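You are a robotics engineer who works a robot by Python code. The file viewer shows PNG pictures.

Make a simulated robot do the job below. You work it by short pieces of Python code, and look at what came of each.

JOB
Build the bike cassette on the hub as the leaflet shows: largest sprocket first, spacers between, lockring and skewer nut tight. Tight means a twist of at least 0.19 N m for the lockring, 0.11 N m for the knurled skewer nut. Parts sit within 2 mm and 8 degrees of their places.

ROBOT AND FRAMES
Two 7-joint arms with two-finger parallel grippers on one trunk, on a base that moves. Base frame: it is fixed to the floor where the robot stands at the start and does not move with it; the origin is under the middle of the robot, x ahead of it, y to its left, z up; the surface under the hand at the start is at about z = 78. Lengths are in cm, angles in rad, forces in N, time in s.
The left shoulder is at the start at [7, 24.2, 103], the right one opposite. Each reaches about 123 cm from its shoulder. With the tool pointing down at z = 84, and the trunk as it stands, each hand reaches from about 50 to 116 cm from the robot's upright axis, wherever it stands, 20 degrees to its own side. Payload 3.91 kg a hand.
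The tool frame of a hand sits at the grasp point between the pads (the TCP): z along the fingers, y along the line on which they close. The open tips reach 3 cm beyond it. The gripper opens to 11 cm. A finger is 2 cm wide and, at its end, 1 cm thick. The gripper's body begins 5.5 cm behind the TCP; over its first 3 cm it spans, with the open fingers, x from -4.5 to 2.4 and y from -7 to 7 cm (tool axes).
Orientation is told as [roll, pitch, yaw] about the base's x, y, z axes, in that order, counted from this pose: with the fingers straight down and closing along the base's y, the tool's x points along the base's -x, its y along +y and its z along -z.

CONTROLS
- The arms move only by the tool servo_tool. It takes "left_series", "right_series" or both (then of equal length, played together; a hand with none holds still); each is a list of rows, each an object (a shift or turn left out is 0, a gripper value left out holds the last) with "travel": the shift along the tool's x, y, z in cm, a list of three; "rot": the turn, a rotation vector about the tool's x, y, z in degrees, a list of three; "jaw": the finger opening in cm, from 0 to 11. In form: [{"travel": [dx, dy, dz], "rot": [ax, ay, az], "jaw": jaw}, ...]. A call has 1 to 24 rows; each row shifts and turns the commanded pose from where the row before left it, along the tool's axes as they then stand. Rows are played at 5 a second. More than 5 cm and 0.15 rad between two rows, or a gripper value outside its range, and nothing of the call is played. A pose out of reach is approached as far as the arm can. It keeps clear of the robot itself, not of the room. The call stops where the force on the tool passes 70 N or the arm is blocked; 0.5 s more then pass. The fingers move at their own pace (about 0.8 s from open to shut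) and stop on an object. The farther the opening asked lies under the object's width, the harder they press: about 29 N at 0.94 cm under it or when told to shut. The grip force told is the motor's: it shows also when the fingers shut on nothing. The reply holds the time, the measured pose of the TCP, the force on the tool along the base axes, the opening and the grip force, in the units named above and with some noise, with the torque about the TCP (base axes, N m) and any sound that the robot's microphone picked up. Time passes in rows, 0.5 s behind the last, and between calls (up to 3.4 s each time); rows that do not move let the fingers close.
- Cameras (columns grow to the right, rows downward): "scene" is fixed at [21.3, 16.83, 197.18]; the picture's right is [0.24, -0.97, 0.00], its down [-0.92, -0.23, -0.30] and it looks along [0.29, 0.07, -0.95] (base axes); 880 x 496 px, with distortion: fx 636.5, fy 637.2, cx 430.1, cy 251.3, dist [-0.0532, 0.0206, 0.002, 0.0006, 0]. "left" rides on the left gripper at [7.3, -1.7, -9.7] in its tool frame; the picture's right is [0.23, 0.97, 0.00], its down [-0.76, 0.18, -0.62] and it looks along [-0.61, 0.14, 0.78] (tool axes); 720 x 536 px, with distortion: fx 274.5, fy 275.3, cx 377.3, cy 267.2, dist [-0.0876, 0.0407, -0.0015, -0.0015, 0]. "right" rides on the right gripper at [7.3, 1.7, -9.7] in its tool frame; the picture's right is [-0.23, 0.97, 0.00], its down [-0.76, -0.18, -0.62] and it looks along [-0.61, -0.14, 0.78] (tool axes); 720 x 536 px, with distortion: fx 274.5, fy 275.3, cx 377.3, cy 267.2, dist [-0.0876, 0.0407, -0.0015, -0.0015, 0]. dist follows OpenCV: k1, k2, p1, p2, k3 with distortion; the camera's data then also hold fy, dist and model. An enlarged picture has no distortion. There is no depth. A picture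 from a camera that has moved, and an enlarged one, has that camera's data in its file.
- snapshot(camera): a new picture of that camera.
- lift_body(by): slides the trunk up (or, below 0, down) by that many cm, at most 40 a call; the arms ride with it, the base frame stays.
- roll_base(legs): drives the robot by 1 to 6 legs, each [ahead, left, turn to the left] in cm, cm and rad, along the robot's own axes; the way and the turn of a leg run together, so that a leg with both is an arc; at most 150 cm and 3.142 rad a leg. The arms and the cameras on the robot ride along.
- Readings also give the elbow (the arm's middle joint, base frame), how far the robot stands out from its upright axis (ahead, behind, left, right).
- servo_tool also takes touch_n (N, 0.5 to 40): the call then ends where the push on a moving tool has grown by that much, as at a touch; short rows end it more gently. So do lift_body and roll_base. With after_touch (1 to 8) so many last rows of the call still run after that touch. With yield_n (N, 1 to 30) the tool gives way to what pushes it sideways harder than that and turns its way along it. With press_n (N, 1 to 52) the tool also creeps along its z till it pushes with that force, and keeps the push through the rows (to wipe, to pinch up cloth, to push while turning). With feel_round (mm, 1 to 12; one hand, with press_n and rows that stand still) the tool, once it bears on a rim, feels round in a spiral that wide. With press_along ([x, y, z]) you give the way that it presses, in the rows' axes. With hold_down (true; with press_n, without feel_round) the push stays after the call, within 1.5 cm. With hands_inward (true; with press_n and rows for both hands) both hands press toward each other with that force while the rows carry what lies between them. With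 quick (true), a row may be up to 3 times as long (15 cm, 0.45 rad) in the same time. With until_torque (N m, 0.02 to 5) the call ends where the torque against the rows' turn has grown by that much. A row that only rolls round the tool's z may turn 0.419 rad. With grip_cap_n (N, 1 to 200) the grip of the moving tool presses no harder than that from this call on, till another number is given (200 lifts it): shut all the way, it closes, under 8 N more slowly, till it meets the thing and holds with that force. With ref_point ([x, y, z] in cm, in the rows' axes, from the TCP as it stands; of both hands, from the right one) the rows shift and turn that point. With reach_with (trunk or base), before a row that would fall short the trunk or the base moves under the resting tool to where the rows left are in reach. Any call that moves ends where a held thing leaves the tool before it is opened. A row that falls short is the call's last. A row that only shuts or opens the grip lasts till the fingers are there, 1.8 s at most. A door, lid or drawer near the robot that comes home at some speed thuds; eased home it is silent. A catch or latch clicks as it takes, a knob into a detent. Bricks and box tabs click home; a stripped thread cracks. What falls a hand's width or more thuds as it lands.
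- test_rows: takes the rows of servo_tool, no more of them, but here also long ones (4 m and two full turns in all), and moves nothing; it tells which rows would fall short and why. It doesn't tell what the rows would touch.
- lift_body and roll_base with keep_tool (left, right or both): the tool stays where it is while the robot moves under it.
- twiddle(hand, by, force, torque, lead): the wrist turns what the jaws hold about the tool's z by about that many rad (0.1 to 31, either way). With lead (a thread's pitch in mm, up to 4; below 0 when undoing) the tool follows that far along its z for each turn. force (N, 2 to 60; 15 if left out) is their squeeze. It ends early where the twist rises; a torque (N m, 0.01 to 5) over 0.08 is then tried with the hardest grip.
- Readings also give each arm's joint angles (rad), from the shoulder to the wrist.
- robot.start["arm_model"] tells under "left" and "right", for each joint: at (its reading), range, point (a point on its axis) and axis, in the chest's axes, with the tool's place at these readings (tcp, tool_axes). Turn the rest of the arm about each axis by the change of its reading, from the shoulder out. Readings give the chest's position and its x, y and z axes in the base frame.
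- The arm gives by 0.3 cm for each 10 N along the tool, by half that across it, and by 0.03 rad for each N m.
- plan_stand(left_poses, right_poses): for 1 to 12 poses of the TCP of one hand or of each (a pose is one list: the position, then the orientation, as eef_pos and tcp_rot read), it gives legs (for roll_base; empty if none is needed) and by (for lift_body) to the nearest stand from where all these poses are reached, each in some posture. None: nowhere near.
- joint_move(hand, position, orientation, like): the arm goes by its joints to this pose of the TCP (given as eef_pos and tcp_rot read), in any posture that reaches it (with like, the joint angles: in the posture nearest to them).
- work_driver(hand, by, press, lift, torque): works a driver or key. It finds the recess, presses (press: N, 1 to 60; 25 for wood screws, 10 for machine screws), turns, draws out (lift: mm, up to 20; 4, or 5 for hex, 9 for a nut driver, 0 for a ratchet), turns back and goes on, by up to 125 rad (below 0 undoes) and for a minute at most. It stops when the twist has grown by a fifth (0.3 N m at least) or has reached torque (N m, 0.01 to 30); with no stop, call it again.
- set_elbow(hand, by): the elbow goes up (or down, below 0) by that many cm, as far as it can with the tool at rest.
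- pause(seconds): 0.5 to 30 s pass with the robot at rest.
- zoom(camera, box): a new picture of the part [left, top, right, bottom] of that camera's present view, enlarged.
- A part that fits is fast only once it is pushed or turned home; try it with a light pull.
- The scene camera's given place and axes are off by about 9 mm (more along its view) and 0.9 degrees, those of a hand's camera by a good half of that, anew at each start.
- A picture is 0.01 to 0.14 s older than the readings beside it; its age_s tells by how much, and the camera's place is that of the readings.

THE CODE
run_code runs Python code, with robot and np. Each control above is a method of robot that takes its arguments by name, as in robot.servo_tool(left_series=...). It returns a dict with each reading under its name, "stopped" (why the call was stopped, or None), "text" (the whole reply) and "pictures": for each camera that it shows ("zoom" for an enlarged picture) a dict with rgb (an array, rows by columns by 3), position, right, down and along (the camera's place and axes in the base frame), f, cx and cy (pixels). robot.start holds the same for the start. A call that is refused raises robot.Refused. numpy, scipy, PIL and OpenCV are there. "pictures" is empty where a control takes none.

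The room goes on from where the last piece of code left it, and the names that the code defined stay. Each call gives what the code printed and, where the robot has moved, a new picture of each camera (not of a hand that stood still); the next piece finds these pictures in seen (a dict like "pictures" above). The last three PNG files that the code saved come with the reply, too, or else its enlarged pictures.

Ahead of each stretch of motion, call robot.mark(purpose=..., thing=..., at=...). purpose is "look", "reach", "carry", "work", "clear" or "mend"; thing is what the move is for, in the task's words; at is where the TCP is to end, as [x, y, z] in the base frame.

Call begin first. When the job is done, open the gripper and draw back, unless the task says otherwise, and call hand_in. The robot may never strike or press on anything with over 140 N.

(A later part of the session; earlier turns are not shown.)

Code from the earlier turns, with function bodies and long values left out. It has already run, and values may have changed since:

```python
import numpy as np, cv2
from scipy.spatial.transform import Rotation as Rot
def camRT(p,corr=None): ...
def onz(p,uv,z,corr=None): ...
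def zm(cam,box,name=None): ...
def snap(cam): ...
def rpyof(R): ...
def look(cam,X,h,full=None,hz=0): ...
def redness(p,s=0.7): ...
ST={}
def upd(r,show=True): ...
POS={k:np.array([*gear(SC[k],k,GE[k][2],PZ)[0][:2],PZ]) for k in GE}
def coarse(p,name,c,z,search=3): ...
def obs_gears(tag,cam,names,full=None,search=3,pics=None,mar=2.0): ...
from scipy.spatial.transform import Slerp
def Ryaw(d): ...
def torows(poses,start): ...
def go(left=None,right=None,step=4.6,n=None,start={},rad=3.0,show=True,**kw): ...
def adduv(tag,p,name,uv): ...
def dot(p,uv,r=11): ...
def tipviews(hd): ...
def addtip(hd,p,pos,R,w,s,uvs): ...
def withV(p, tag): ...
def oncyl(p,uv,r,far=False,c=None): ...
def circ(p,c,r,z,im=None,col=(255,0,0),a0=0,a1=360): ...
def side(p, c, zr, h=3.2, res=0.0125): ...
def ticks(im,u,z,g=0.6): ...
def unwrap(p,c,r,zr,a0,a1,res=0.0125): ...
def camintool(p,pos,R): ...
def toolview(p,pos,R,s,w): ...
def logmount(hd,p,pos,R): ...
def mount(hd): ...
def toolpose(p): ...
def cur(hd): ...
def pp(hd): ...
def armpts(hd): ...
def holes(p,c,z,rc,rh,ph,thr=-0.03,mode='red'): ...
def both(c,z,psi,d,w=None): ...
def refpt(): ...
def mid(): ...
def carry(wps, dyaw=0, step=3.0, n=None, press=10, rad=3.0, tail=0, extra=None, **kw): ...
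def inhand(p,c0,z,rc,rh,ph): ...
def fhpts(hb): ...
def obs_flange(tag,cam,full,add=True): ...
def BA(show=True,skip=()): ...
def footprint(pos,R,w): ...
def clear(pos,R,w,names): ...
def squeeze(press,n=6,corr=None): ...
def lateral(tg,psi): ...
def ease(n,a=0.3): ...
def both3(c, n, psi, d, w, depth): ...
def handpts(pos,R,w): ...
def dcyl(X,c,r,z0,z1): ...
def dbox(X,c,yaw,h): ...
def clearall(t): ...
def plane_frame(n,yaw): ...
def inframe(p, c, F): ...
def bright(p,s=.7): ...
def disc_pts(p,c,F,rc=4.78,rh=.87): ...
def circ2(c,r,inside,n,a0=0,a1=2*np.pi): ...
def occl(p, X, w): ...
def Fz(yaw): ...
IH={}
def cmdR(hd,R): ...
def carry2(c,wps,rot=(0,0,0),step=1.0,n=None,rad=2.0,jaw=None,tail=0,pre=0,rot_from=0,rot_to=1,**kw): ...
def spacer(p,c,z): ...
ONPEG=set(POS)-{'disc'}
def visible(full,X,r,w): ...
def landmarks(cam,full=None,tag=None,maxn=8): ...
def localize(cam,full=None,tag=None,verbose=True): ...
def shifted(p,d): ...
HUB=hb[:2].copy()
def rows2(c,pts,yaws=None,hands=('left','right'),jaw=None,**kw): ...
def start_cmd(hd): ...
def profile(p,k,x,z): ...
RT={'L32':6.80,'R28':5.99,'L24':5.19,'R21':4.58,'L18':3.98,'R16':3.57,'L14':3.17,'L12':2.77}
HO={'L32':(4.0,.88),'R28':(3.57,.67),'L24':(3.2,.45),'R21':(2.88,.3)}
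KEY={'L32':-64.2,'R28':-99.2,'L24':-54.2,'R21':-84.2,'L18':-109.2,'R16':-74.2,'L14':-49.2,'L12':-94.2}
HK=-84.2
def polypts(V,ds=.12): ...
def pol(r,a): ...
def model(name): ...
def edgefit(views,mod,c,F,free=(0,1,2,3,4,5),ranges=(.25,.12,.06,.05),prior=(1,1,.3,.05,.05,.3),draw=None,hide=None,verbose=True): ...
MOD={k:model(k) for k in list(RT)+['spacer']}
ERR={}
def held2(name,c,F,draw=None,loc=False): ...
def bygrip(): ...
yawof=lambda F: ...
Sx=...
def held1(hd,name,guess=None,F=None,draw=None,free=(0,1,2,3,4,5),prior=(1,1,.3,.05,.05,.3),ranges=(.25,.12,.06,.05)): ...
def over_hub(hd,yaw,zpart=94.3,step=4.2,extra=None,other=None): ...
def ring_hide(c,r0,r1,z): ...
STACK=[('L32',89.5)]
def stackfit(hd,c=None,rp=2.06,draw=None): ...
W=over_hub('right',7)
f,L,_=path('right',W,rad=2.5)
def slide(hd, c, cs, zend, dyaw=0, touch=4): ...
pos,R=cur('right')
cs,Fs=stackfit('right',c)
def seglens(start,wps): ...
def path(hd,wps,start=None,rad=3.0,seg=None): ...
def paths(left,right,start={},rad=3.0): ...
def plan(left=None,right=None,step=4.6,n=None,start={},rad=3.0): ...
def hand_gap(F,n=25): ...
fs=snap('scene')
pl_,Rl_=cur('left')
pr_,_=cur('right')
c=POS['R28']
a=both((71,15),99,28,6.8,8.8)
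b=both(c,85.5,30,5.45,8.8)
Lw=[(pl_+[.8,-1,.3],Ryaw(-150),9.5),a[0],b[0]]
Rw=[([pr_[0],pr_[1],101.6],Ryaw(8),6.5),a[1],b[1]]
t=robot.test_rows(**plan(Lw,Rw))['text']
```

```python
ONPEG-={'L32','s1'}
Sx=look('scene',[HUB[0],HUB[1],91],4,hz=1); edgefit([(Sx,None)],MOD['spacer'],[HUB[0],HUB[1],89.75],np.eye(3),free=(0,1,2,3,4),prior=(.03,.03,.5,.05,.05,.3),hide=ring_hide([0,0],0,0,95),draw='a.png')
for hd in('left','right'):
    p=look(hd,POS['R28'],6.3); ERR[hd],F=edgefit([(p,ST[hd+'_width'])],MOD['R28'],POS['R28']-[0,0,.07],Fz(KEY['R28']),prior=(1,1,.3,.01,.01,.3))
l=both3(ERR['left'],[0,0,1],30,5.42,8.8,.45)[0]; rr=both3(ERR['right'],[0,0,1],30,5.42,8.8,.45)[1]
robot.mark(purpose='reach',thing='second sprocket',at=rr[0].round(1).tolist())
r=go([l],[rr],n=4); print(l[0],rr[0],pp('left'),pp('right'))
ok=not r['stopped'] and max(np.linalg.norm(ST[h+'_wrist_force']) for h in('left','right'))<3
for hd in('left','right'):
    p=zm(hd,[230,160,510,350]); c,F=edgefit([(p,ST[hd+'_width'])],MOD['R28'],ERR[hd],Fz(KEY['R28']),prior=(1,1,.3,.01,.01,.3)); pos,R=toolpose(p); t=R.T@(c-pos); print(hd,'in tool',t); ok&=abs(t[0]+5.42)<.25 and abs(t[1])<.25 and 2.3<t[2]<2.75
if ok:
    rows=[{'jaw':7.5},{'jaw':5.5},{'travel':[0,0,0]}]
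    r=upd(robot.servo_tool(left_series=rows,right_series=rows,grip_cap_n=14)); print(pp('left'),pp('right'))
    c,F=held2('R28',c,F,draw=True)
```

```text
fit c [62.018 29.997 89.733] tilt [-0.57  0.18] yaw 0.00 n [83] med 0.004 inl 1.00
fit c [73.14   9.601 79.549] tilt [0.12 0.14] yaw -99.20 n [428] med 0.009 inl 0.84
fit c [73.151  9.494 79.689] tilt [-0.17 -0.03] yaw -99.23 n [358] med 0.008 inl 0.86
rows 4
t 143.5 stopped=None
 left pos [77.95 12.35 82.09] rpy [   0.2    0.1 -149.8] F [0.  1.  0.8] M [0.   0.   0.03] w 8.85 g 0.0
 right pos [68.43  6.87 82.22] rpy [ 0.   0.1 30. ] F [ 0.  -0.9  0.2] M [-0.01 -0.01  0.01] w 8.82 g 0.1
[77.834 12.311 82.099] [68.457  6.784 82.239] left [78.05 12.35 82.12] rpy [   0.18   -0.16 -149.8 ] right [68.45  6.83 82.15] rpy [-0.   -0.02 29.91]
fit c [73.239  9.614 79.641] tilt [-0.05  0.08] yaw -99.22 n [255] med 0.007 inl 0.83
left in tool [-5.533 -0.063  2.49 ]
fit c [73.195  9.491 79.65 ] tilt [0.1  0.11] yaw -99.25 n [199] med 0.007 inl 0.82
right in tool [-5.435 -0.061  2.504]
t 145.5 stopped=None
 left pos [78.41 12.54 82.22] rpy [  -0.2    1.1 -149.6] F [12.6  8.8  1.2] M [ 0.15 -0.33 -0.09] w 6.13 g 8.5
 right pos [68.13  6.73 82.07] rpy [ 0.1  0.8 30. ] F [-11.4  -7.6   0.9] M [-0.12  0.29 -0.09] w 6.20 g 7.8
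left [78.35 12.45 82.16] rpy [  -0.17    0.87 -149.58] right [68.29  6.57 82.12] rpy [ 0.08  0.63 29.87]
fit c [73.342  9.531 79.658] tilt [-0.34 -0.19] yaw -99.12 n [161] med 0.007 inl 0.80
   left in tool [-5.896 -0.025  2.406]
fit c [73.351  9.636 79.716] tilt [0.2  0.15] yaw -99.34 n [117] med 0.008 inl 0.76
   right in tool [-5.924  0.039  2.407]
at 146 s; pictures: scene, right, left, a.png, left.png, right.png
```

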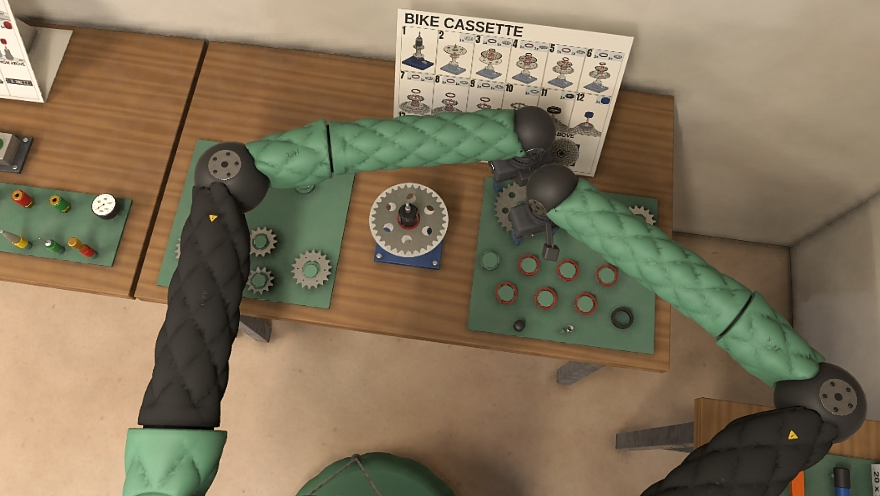

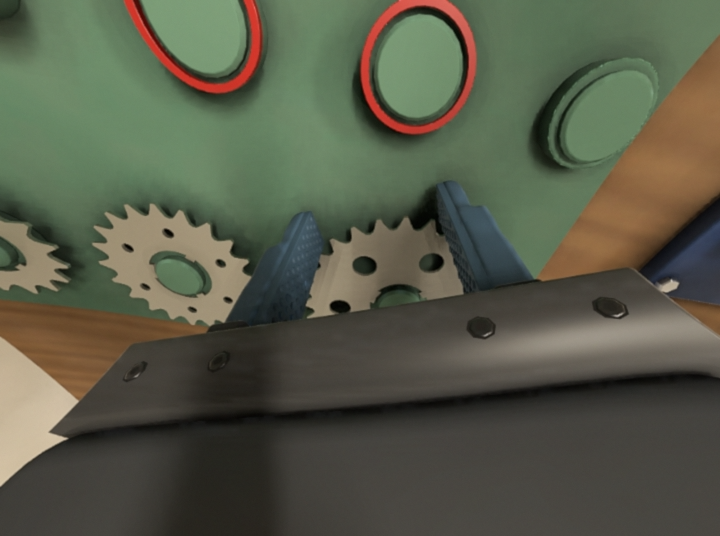

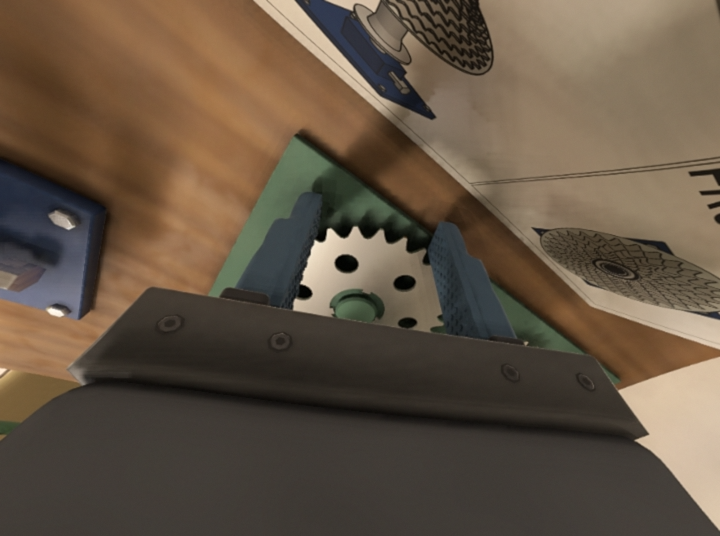

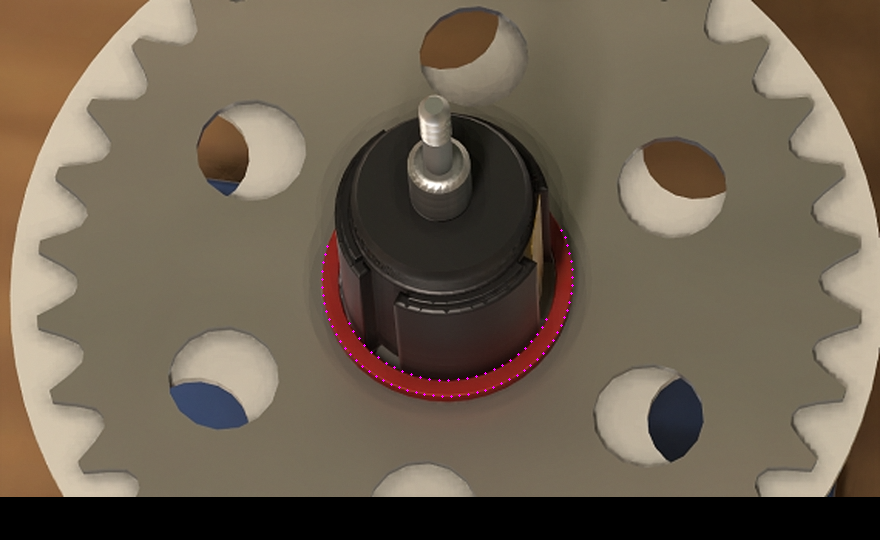

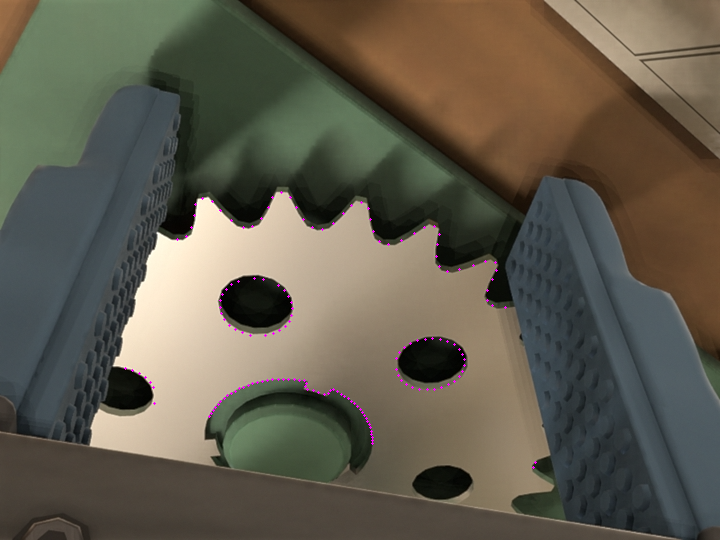

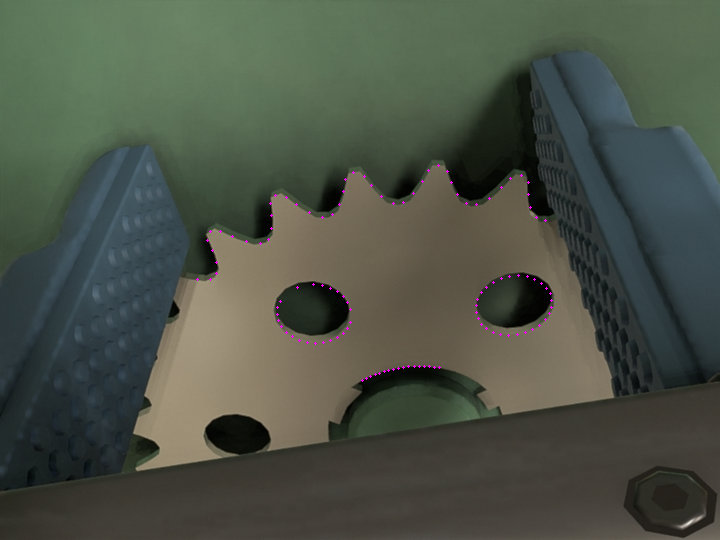

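```python
robot.mark(purpose='carry',thing='second sprocket',at=[57.8,25.8,96.9])
rows=[{'jaw':3.6}]
r=carry2(c,[c+[0,0,2.2],[66.2,22.3,98.8]],rot=(0,0,HK-yawof(F)),n=24,rad=1.5,jaw=3.6,rot_from=.12)
c,F=bygrip(); c,F=held2('R28',c,F)
if not r['stopped'] and edgefit.q[0]>.6 and min(ST['left_width'],ST['right_width'])>4.4:
    r=carry2(c,[[HUB[0],HUB[1],98.8],[HUB[0],HUB[1],94.4]],rot=(0,0,HK-yawof(F)),step=1.1,rad=.8)
    c,F=bygrip(); c,F=held2('R28',c,F,draw=True,loc=True); print('off',c[:2]-HUB,c[2],yawof(F)-HK)
    for hd in('left','right'):
        pos,R=cur(hd); ci=pos+R@IH[hd][0]; cs,Fs=stackfit(hd,ci,6.0); print(hd,'vs stack',ci-cs)
```

```text
rows 24
t 151.1 stopped=None
 left pos [ 70.44  26.76 100.98] rpy [   0.1    1.1 -134.5] F [13.5 13.5 -0.9] M [ 0.34 -0.4   0.03] w 5.33 g 12.1
 right pos [ 62.01  17.87 101.17] rpy [ 0.1  1.1 45.1] F [-13.6 -13.6   0.2] M [-0.27  0.43  0.07] w 5.51 g 11.9
left [ 70.43  26.53 101.07] rpy [   0.01    1.12 -134.28] right [ 62.04  18.03 101.17] rpy [ 0.05  0.88 45.05] mid [ 66.23  22.28 101.13]
fit c [66.261 22.257 98.746] tilt [0.13 0.03] yaw -86.58 n [141] med 0.011 inl 0.81
   left in tool [-6.015  0.006  2.226]
fit c [66.275 22.382 98.521] tilt [1.05 0.8 ] yaw -86.59 n [100] med 0.009 inl 0.80
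   right in tool [-6.108  0.066  2.55 ]
rows 17
t 156.2 stopped=None
 left pos [65.98 34.72 96.82] rpy [  -0.1    1.1 -132.4] F [12.8 15.1 -0.7] M [ 0.34 -0.43  0.02] w 5.25 g 12.1
 right pos [57.9  25.55 97.01] rpy [-0.1  0.8 47.5] F [-13.3 -14.2  -0.5] M [-0.34  0.42 -0.03] w 5.34 g 12.5
left [66.06 34.63 96.94] rpy [   0.06    1.04 -132.31] right [57.89 25.56 96.97] rpy [-0.2   0.85 47.54] mid [61.96 30.1  96.96]
left view error [ 0.023  0.016 -0.012] ['L18'] res [0.]
fit c [62.004 30.157 94.543] tilt [0.26 0.44] yaw -85.11 n [133] med 0.011 inl 0.78
   left in tool [-6.105  0.013  2.286]
right view error [0.014 0.02  0.107] ['s2', 'L18', 'L12'] res [0.06 0.01 0.03]
fit c [61.979 30.133 94.451] tilt [0.86 0.83] yaw -84.84 n [93] med 0.009 inl 0.83
   right in tool [-6.162  0.072  2.531]
off [-0.028  0.155] 94.49693067440475 -0.7748070158484381
fit c [62.014 29.979 89.552] tilt [ 0.   -0.06] yaw -81.70 n [86] med 0.008 inl 0.86
left vs stack [-0.026  0.159  5.016]
fit c [62.053 29.95  89.51 ] tilt [0.   0.04] yaw -81.67 n [76] med 0.008 inl 0.87
right vs stack [-0.089  0.172  4.822]
at 161 s; pictures: scene, right, left, left.png, right.png
```

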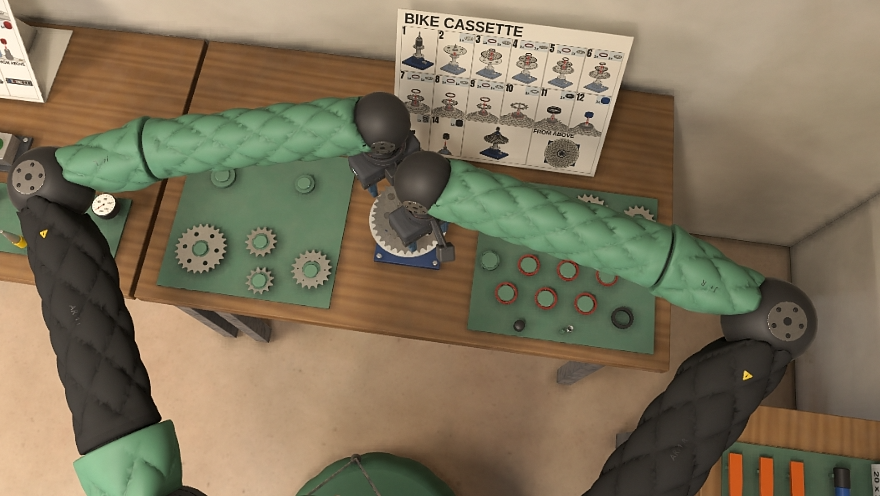

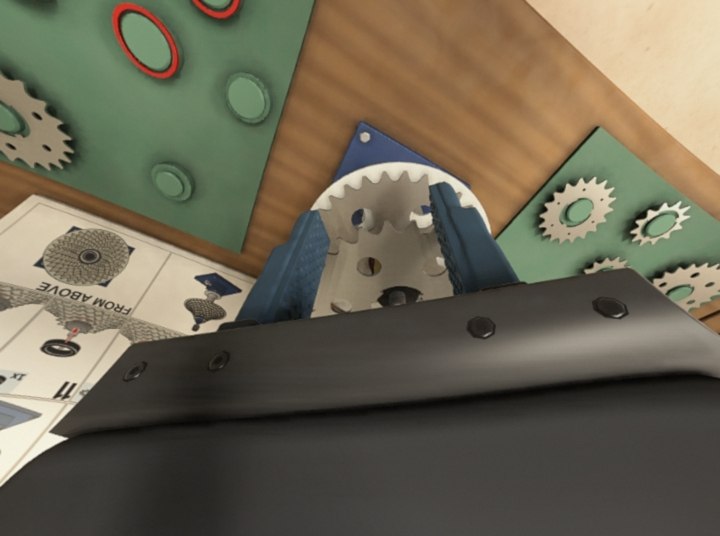

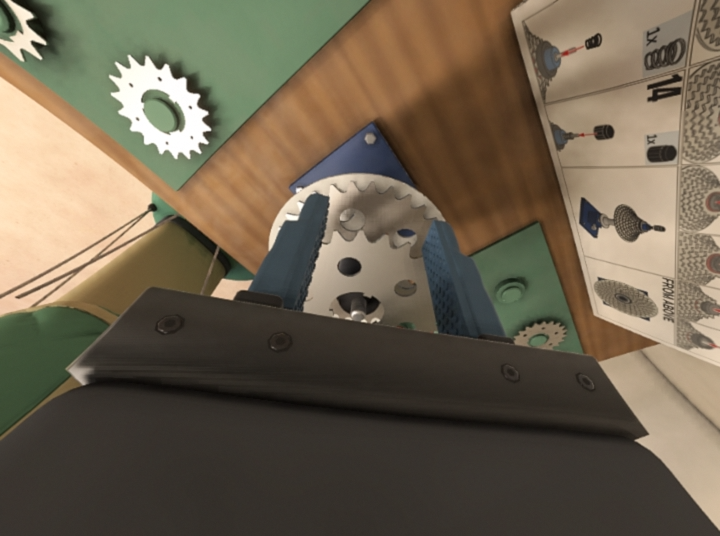

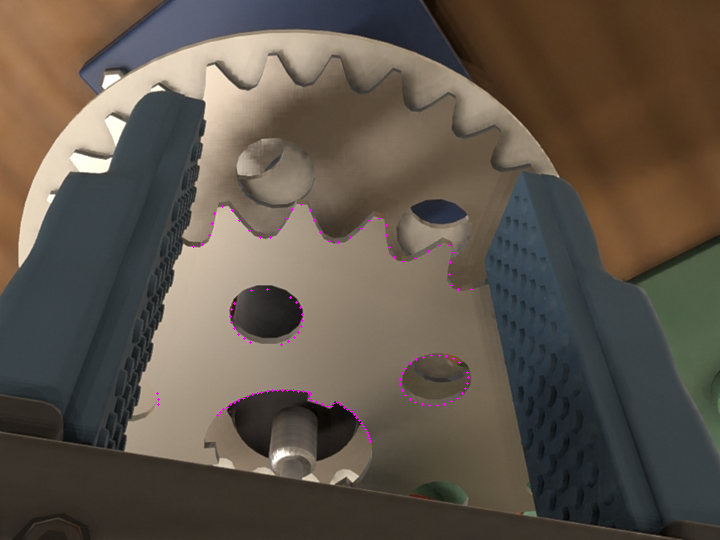

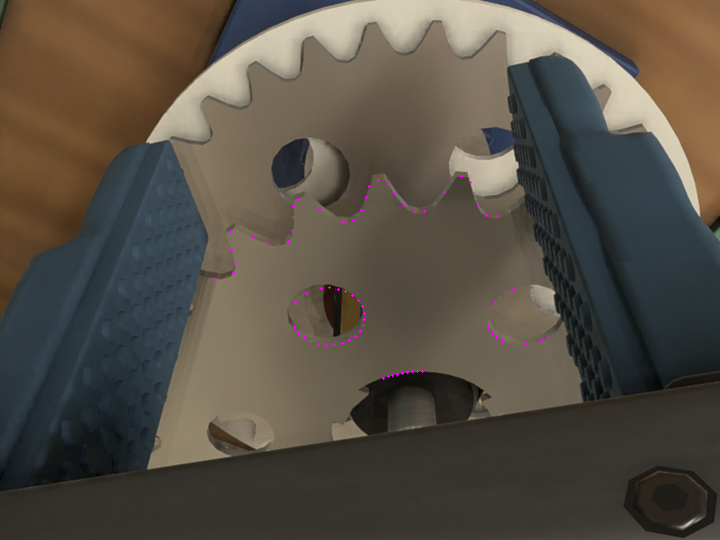

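```python
c=np.array([HUB[0]-.04,HUB[1]+.15,94.48])
zs=[94.2,93.9,93.65,93.4,93.2,93.0,92.8,92.6,92.4,92.2,91.9,91.5,91.1,90.8,90.55,90.4]
robot.mark(purpose='carry',thing='second sprocket',at=[57.9,25.5,92.9])
r=rows2(c,[[HUB[0],HUB[1],z] for z in zs],yaws=[.8]*len(zs),touch_n=7)
c,F=bygrip(); c,F=held2('R28',c,F,draw=True); print('off',c[:2]-HUB,c[2],yawof(F)-HK)
```

```text
t 164.5 stopped=None
 left pos [65.94 34.62 92.83] rpy [  -0.2    1.4 -131.7] F [13.4 16.  -0.6] M [ 0.47 -0.31 -0.06] w 5.12 g 12.1
 right pos [57.94 25.37 93.01] rpy [-0.1  1.1 48.4] F [-11.8 -16.1  -0.2] M [-0.45  0.25 -0.06] w 5.22 g 13.0
['left [66.   34.49 92.94] rpy [   0.01    1.21 -131.61]', 'right [58.01 25.45 93.06] rpy [-0.17  0.95 48.28]']
fit c [61.958 29.907 90.518] tilt [0.35 0.79] yaw -84.82 n [131] med 0.009 inl 0.79
   left in tool [-6.162  0.019  2.28 ]
fit c [62.041 30.071 90.441] tilt [1.12 1.05] yaw -84.55 n [87] med 0.009 inl 0.83
   right in tool [-6.168  0.072  2.525]
off [-0.021 -0.001] 90.47980002417555 -0.4873674087231876
at 166 s; pictures: scene, right, left, left.png, right.png
```

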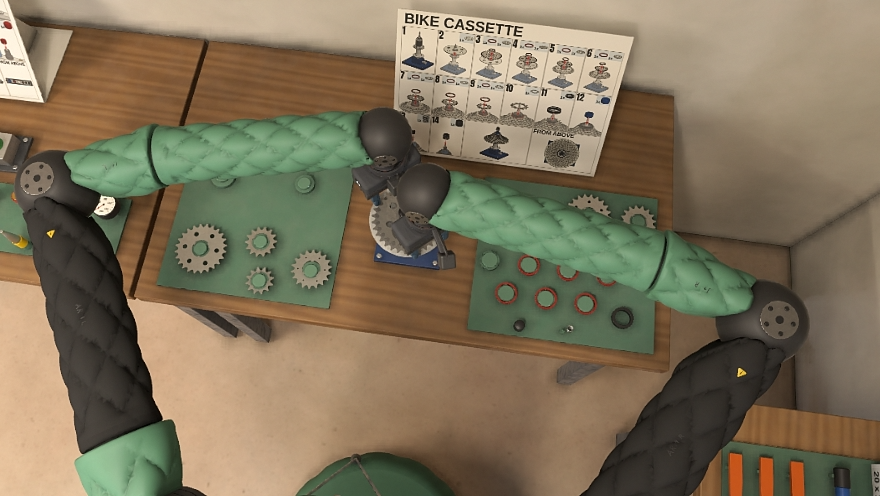

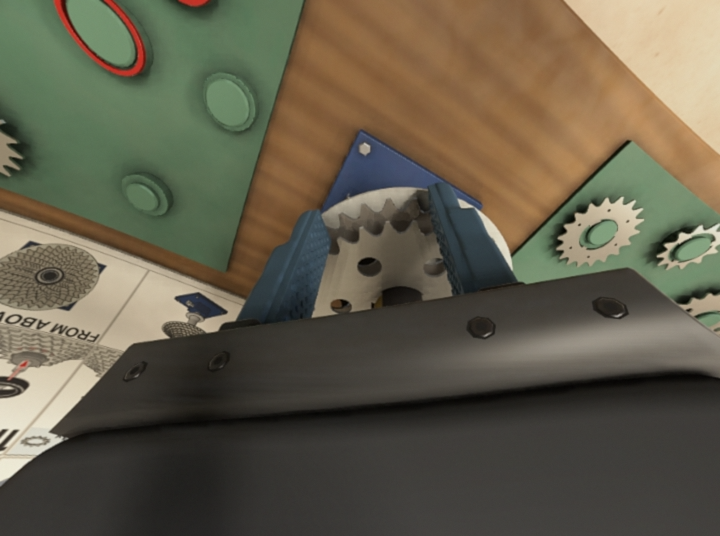

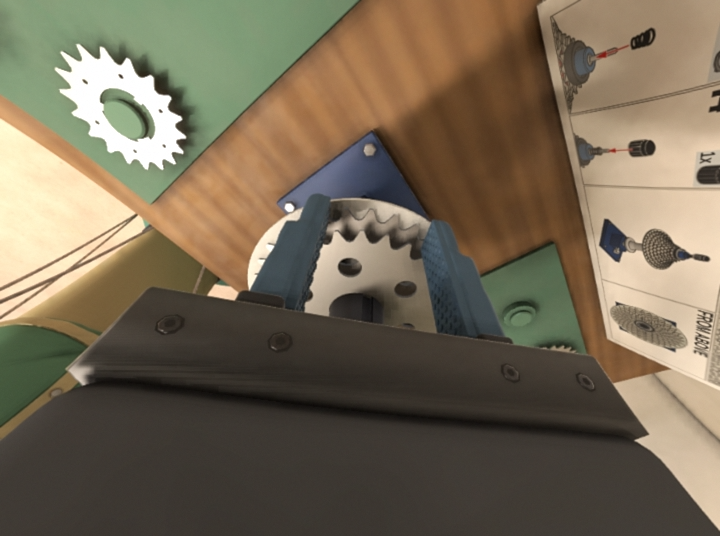

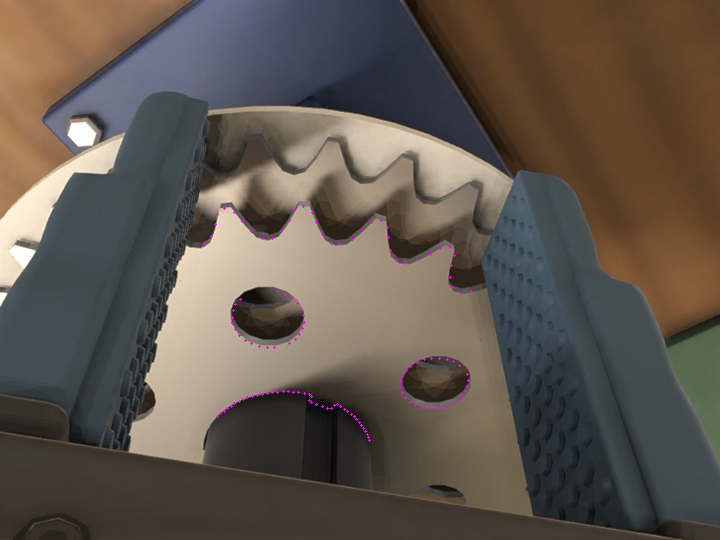

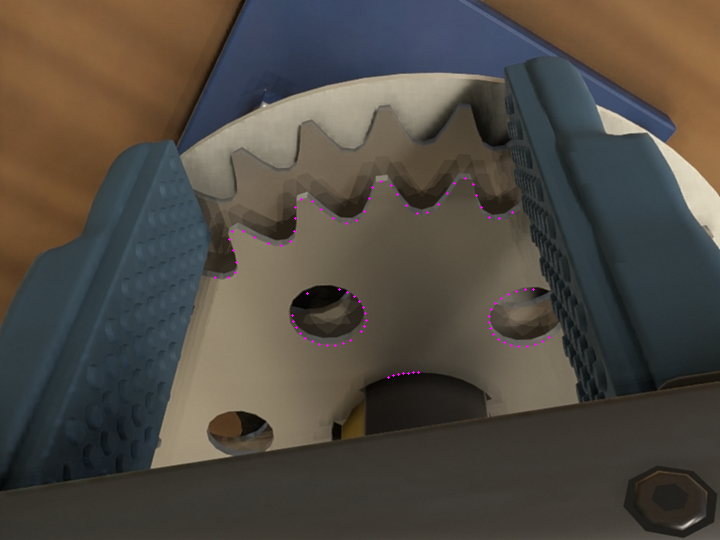

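```python
HO['R28']=(3.6,.66); MOD['R28']=model('R28')
robot.mark(purpose='clear',thing='second sprocket',at=[58.3,25.8,96])
rows=[{'travel':[0,0,0.12]},{'jaw':8.8}]
r=upd(robot.servo_tool(left_series=rows,right_series=rows))
STACK.append(('R28',89.94)); ONPEG-={'R28'}
pl_,Rl_=cur('left'); pr_,Rr_=cur('right'); cl=POS['L24']; cr=POS['s2']
Lw=[(pl_+[0.3,.5,3.8],Rl_,9),([58,52,95],Ryaw(-100),10.5),([cl[0],cl[1],85.5],Ryaw(-76.7),11)]
Rw=[(pr_+[-.3,-.5,3.8],Rr_,8.8),([60,15,95.5],Ryaw(32),6.5),([cr[0],cr[1],85.5],Ryaw(25),5.6)]
print(hand_gap(paths(Lw,Rw)))
t=robot.test_rows(**plan(Lw,Rw))['text']; print(t)
def seepart(hd,k,draw=None,F=None,guess=None):
    name='spacer' if k[0]=='s' else k; c=POS[k]-[0,0,.12 if k[0]=='s' else .08] if guess is None else guess
    return held1(hd,name,c,F if F is not None else (np.eye(3) if k[0]=='s' else Fz(KEY[k])),draw=draw,free=(0,1,2,5),ranges=(.35,.2,.1,.05,.05))
def checkstack(name,z,draw=None):
    p=look('scene',[HUB[0],HUB[1],z+.5],RT.get(name,3)+.6,hz=.8)
    return edgefit([(p,None)],MOD[name],[HUB[0],HUB[1],z],Fz(HK),free=(0,1,2,3,4)+((5,) if name!='spacer' else ()),prior=(.03,.03,.5,.05,.05,.3),hide=ring_hide([0,0],0,0,95),draw=draw)
if 'every row' in t:
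    robot.mark(purpose='reach',thing='spacer and third sprocket',at=Rw[-1][0])
    r=go(Lw,Rw,step=4.4,rad=2.5)
    cl,Fl=seepart('left','L24','a.png'); cr,Fr=seepart('right','s2'); checkstack('R28',89.94,'b.png')
```

```text
t 167.5 stopped=None
 left pos [65.64 33.96 92.63] rpy [  -0.2    0.1 -131.7] F [0.7 0.  0.2] M [0.01 0.01 0.02] w 8.86 g 0.0
 right pos [58.05 25.51 92.91] rpy [-0.1  0.1 48.5] F [-0.7 -0.3  0.2] M [-0.02  0.02  0.  ] w 8.83 g 0.1
[ 2.2  2.8  3.6  4.3  5.4  6.7  8.4 10.2 12.3 14.5 16.9 19.4 22.  24.6 27.  29.4 31.9 34.4 36.9 39.4 42.  44.5 47.  49.5 51.9]
every row is in reach
rows 15
t 170.8 stopped=None
 left pos [49.97 69.65 85.35] rpy [  0.1  -0.1 -76.8] F [-0.3 -0.8 -0.2] M [-0.04  0.03 -0.03] w 10.98 g 0.1
 right pos [62.    6.24 85.7 ] rpy [ 0.4  0.4 25.6] F [-0.2  0.2  0. ] M [-0.01  0.02 -0.02] w 5.66 g 0.0
fit c [50.004 69.535 79.677] tilt [0. 0.] yaw -54.18 n [467] med 0.009 inl 0.93
   in tool [-0.196 -0.152  5.849] tilt [-0.3  0.1]
fit c [61.829  6.243 79.637] tilt [0. 0.] yaw 0.00 n [162] med 0.004 inl 1.00
   in tool [ 0.123 -0.035  5.885] tilt [0.2 0.2]
fit c [62.04  29.997 89.935] tilt [0.34 0.07] yaw -85.34 n [399] med 0.010 inl 0.85
at 171 s; pictures: scene, right, left, a.png, b.png
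```

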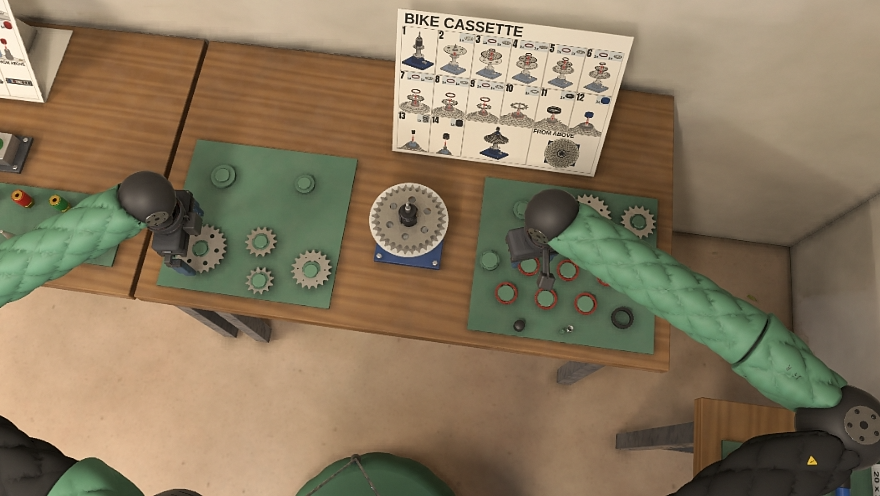

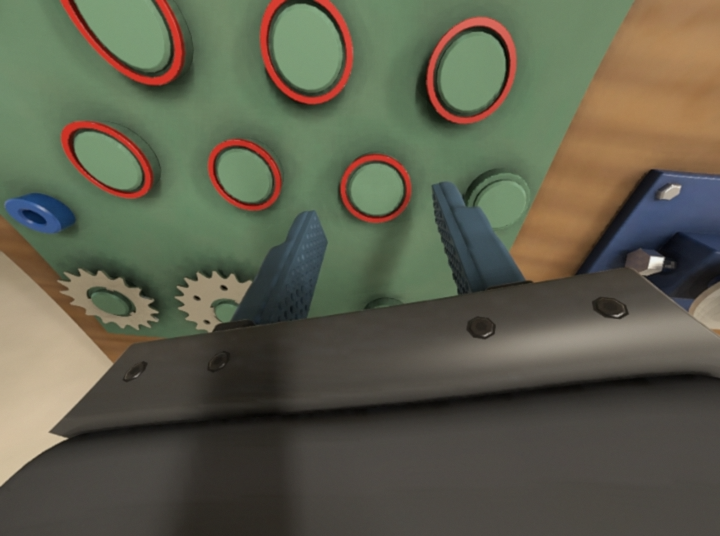

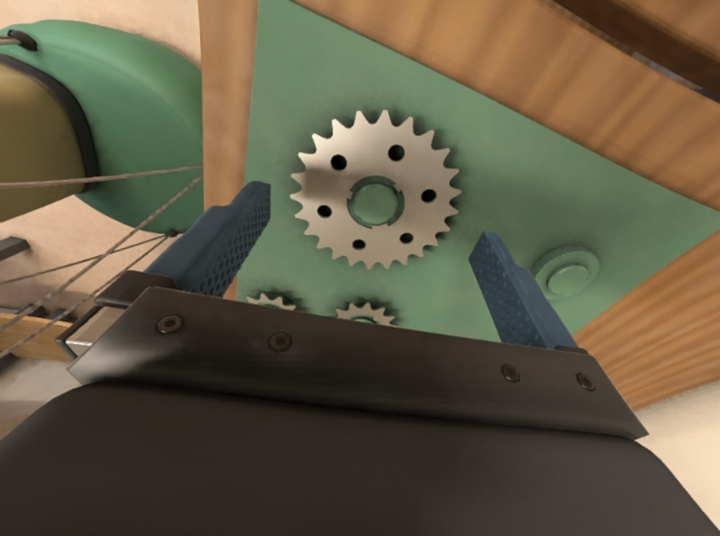

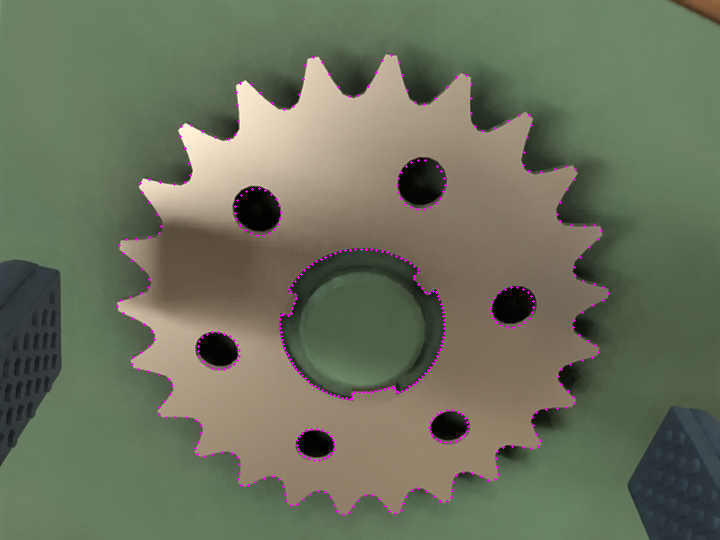

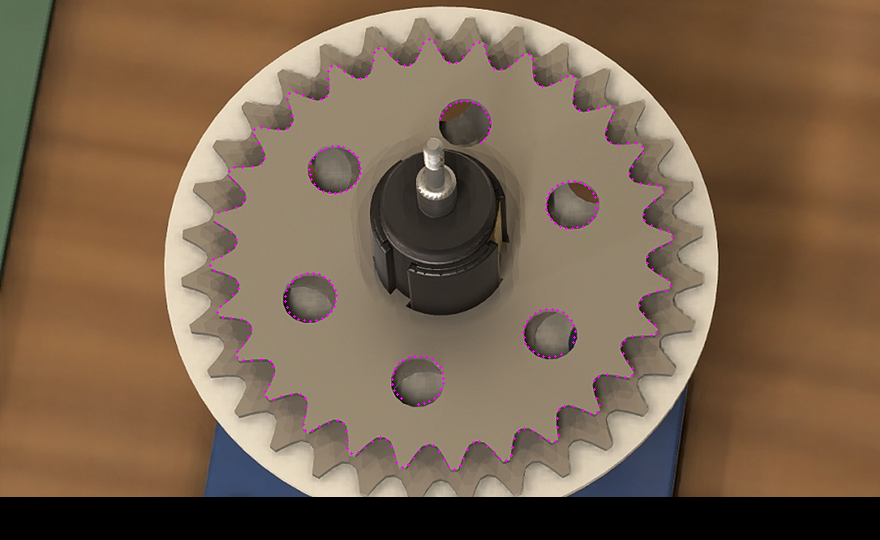

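```python
fs=snap('scene'); print('wall foot',onz(fs,(790,245),0),onz(fs,(796,400),0),'elbows',ST['right_elbow'],ST['left_elbow'])
def grab(L=None,R=None,cap=20):
    # each: (part key, centre, frame, yaw, open width, depth, closed order)
    J={hd:j for hd,j in(('left',L),('right',R)) if j}
    W={hd:[(j[1]+[0,0,3-j[5]],Ryaw(j[3]),j[4])] for hd,j in J.items()}
    r=go(W.get('left'),W.get('right'),n=3,show=False); ok=not r['stopped']; out={}
    for hd,j in J.items():
        c,F=seepart(hd,j[0],F=j[2],guess=j[1]); t=IH[hd][0]
        ok&=abs(t[0])<.3 and abs(t[1])<.22 and abs(t[2]-(3-j[5]))<.16 and np.linalg.norm(ST[hd+'_wrist_force'])<3; out[hd]=(c,F)
    if not ok: upd(r); print('NOT CLOSED'); return None
    return shut(J,out,cap)
def shut(J,out,cap=20):
    r=upd(robot.servo_tool(**{hd+'_series':[{'jaw':j[6]},{'travel':[0,0,0]}] for hd,j in J.items()},grip_cap_n=cap))
    for hd,j in J.items():
        out[hd]=held1(hd,'spacer' if j[0][0]=='s' else j[0],*out[hd],draw=hd+'.png'); ONPEG.discard(j[0])
    return out
robot.mark(purpose='reach',thing='spacer and third sprocket',at=(cr+[0,0,2.7]).round(1).tolist())
JL=('L24',cl,Fl,-76.7,11,.45,8.8); JR=('s2',cr,Fr,25,5.0,.32,3.65)
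G=grab(JL,JR)
```

```text
wall foot [116.694 -84.174   0.   ] [ 65.978 -89.207   0.   ] elbows [39.01, -38.6, 107.52] [11.32, 102.56, 104.12]
fit c [49.961 69.436 79.634] tilt [0. 0.] yaw -54.26 n [468] med 0.008 inl 0.92
   in tool [ 0.011 -0.1    2.524] tilt [-0.2  0.2]
fit c [61.924  6.271 79.672] tilt [0. 0.] yaw 0.00 n [162] med 0.004 inl 1.00
   in tool [-0.116 -0.022  2.587] tilt [-0.1  0.1]
t 173.6 stopped=None
 left pos [50.05 69.5  82.06] rpy [  0.5   0.3 -76.9] F [0.1 1.  0.4] M [-0.01 -0.02  0.01] w 10.14 g 17.6
 right pos [61.89  6.16 82.41] rpy [-0.1 -0.2 24.9] F [ 0.2 -0.6  2.4] M [0.02 0.04 0.01] w 4.05 g 12.0
fit c [49.914 69.502 79.719] tilt [-0.35  0.03] yaw -54.11 n [456] med 0.009 inl 0.94
   in tool [ 0.045 -0.026  2.559] tilt [0.3 0. ]
fit c [61.901  6.314 79.793] tilt [-0.7  -0.41] yaw -0.00 n [141] med 0.004 inl 1.00
   in tool [-0.139 -0.003  2.695] tilt [ 0.4 -0.1]
at 174 s; pictures: scene, right, left, left.png, right.png
```

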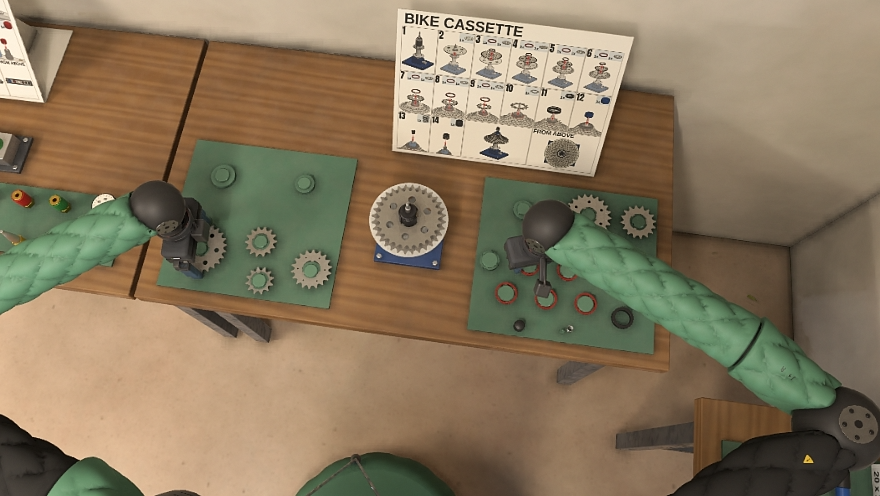

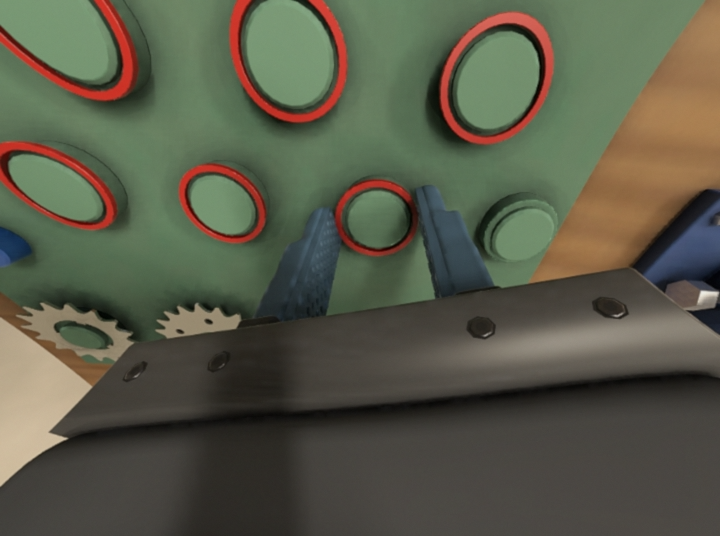

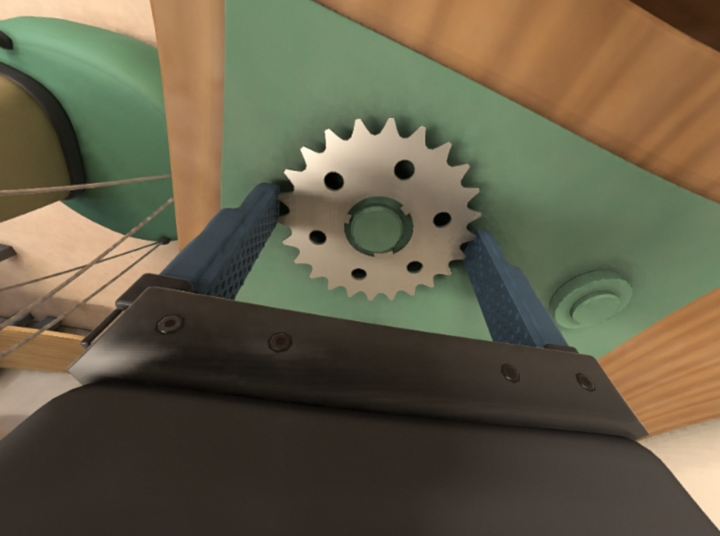

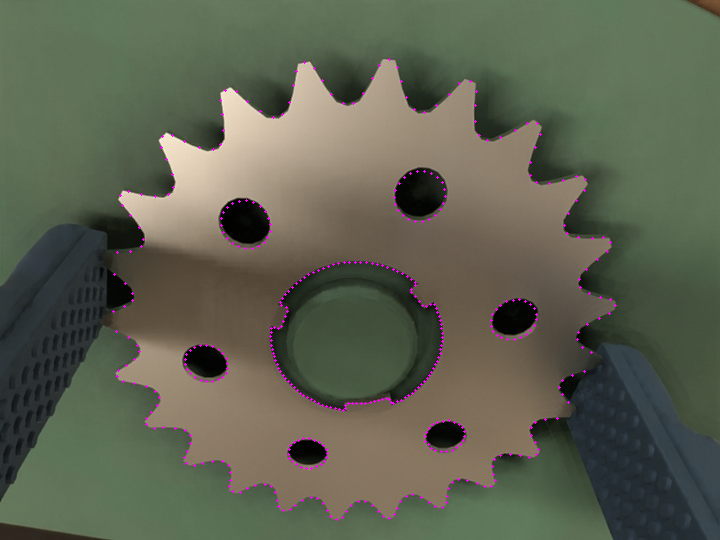

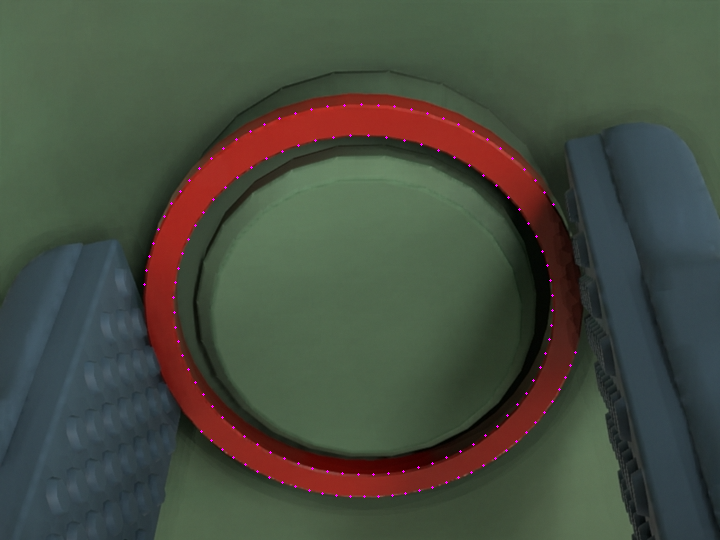

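```python
def keyyaw(hd):
    # hand yaw that puts the held sprocket's wide tab on the hub's wide groove
    pos,R=cur(hd); y=np.degrees(rpyof(R)[2]); return y+((HK-yawof(R@IH[hd][1])+180)%360-180)
def measure(hd,name,draw=None):
    pos,R=cur(hd); c,F=held1(hd,name,pos+R@IH[hd][0],R@IH[hd][1],draw=draw); q1=edgefit.q
    cs,Fs=stackfit(hd,c,RT.get(name,2.06)); q2=edgefit.q
    d=c-cs; print('  off',d.round(2),'key %.1f'%(yawof(F)-HK) if name!='spacer' else '',q1,q2)
    return c,F,cs,min(q1[0],q2[0])>.6 and min(q1[1],q2[1])>40
def insert(hd,name,thing,zend,touch=6):
    c,F,cs,ok=measure(hd,name)
    if not ok or np.linalg.norm((c-cs)[:2])>.7 or np.degrees(np.hypot(*F[:2,2]))>3: print('CHECK'); return False
    robot.mark(purpose='carry',thing=thing,at=[HUB[0],HUB[1],round(zend+IH[hd][0][2],1)])
    r=slide(hd,c,cs,zend,0 if name=='spacer' else HK-yawof(F),touch)
    pos,R=cur(hd); c,F=held1(hd,name,pos+R@IH[hd][0],R@IH[hd][1],draw=hd+'.png'); print('  part z',c[2].round(2),'wanted',zend)
    return c[2]<zend+.6
def waitpose(hd,yaw,xy):
    pos,R=cur(hd); return [(pos+[0,0,3.5],R),([xy[0],xy[1],100.5],Ryaw(yaw))]
Lw=waitpose('left',keyyaw('left'),(57,52)); Rw=over_hub('right',25)
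print(hand_gap(paths(Lw,Rw)).min())
robot.mark(purpose='carry',thing='spacer',at=Rw[-1][0].round(1).tolist())
r=go(Lw,Rw,step=3.8,rad=2.5)
ok=insert('right','spacer','spacer',STACK[-1][1]+.09+.08+.3)
pos,R=cur('left'); held1('left','L24',pos+R@IH['left'][0],R@IH['left'][1]); print(ok)
```

```text
7.5
rows 14
t 176.9 stopped=None
 left pos [ 56.99  51.95 100.34] rpy [  -0.3   -0.1 -106.6] F [-0.4  0.6 -0.7] M [ 0.   -0.03  0.03] w 10.14 g 17.4
 right pos [62.01 29.83 96.72] rpy [ 0.   0.2 24.9] F [ 0.4 -1.2 -0.7] M [ 0.04  0.02 -0.03] w 4.05 g 11.8
fit c [62.098 29.901 93.989] tilt [-0.15  0.03] yaw 0.08 n [141] med 0.003 inl 0.99
   in tool [-0.137  0.     2.689] tilt [0.2 0. ]
fit c [61.951 29.987 89.941] tilt [-0.09  0.01] yaw -85.31 n [288] med 0.009 inl 0.92
  off [ 0.15 -0.09  4.05]  (0.9858156028368794, 141) (0.9236111111111112, 288)
t 180.0 stopped=None
 left pos [ 57.04  51.93 100.34] rpy [  -0.3   -0.1 -106.6] F [-0.2  0.3 -0.5] M [0.02 0.   0.  ] w 10.14 g 17.1
 right pos [61.97 30.08 93.06] rpy [ 0.1  0.3 24.9] F [-0.6 -0.5 -0.8] M [ 0.    0.03 -0.02] w 4.05 g 11.6
['right [61.92 29.96 93.15] rpy [ 0.11  0.12 24.75]']
fit c [62.017 30.022 90.515] tilt [-0.08 -0.99] yaw -0.10 n [134] med 0.004 inl 0.93
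   in tool [-0.122  0.011  2.637] tilt [ 0.6 -0.8]
  part z 90.51 wanted 90.41
fit c [57.303 51.98  97.797] tilt [0.47 0.66] yaw -83.81 n [456] med 0.011 inl 0.93
   in tool [ 0.042 -0.025  2.569] tilt [ 0.4 -0. ]
True
at 180 s; pictures: scene, right, left, right.png
```

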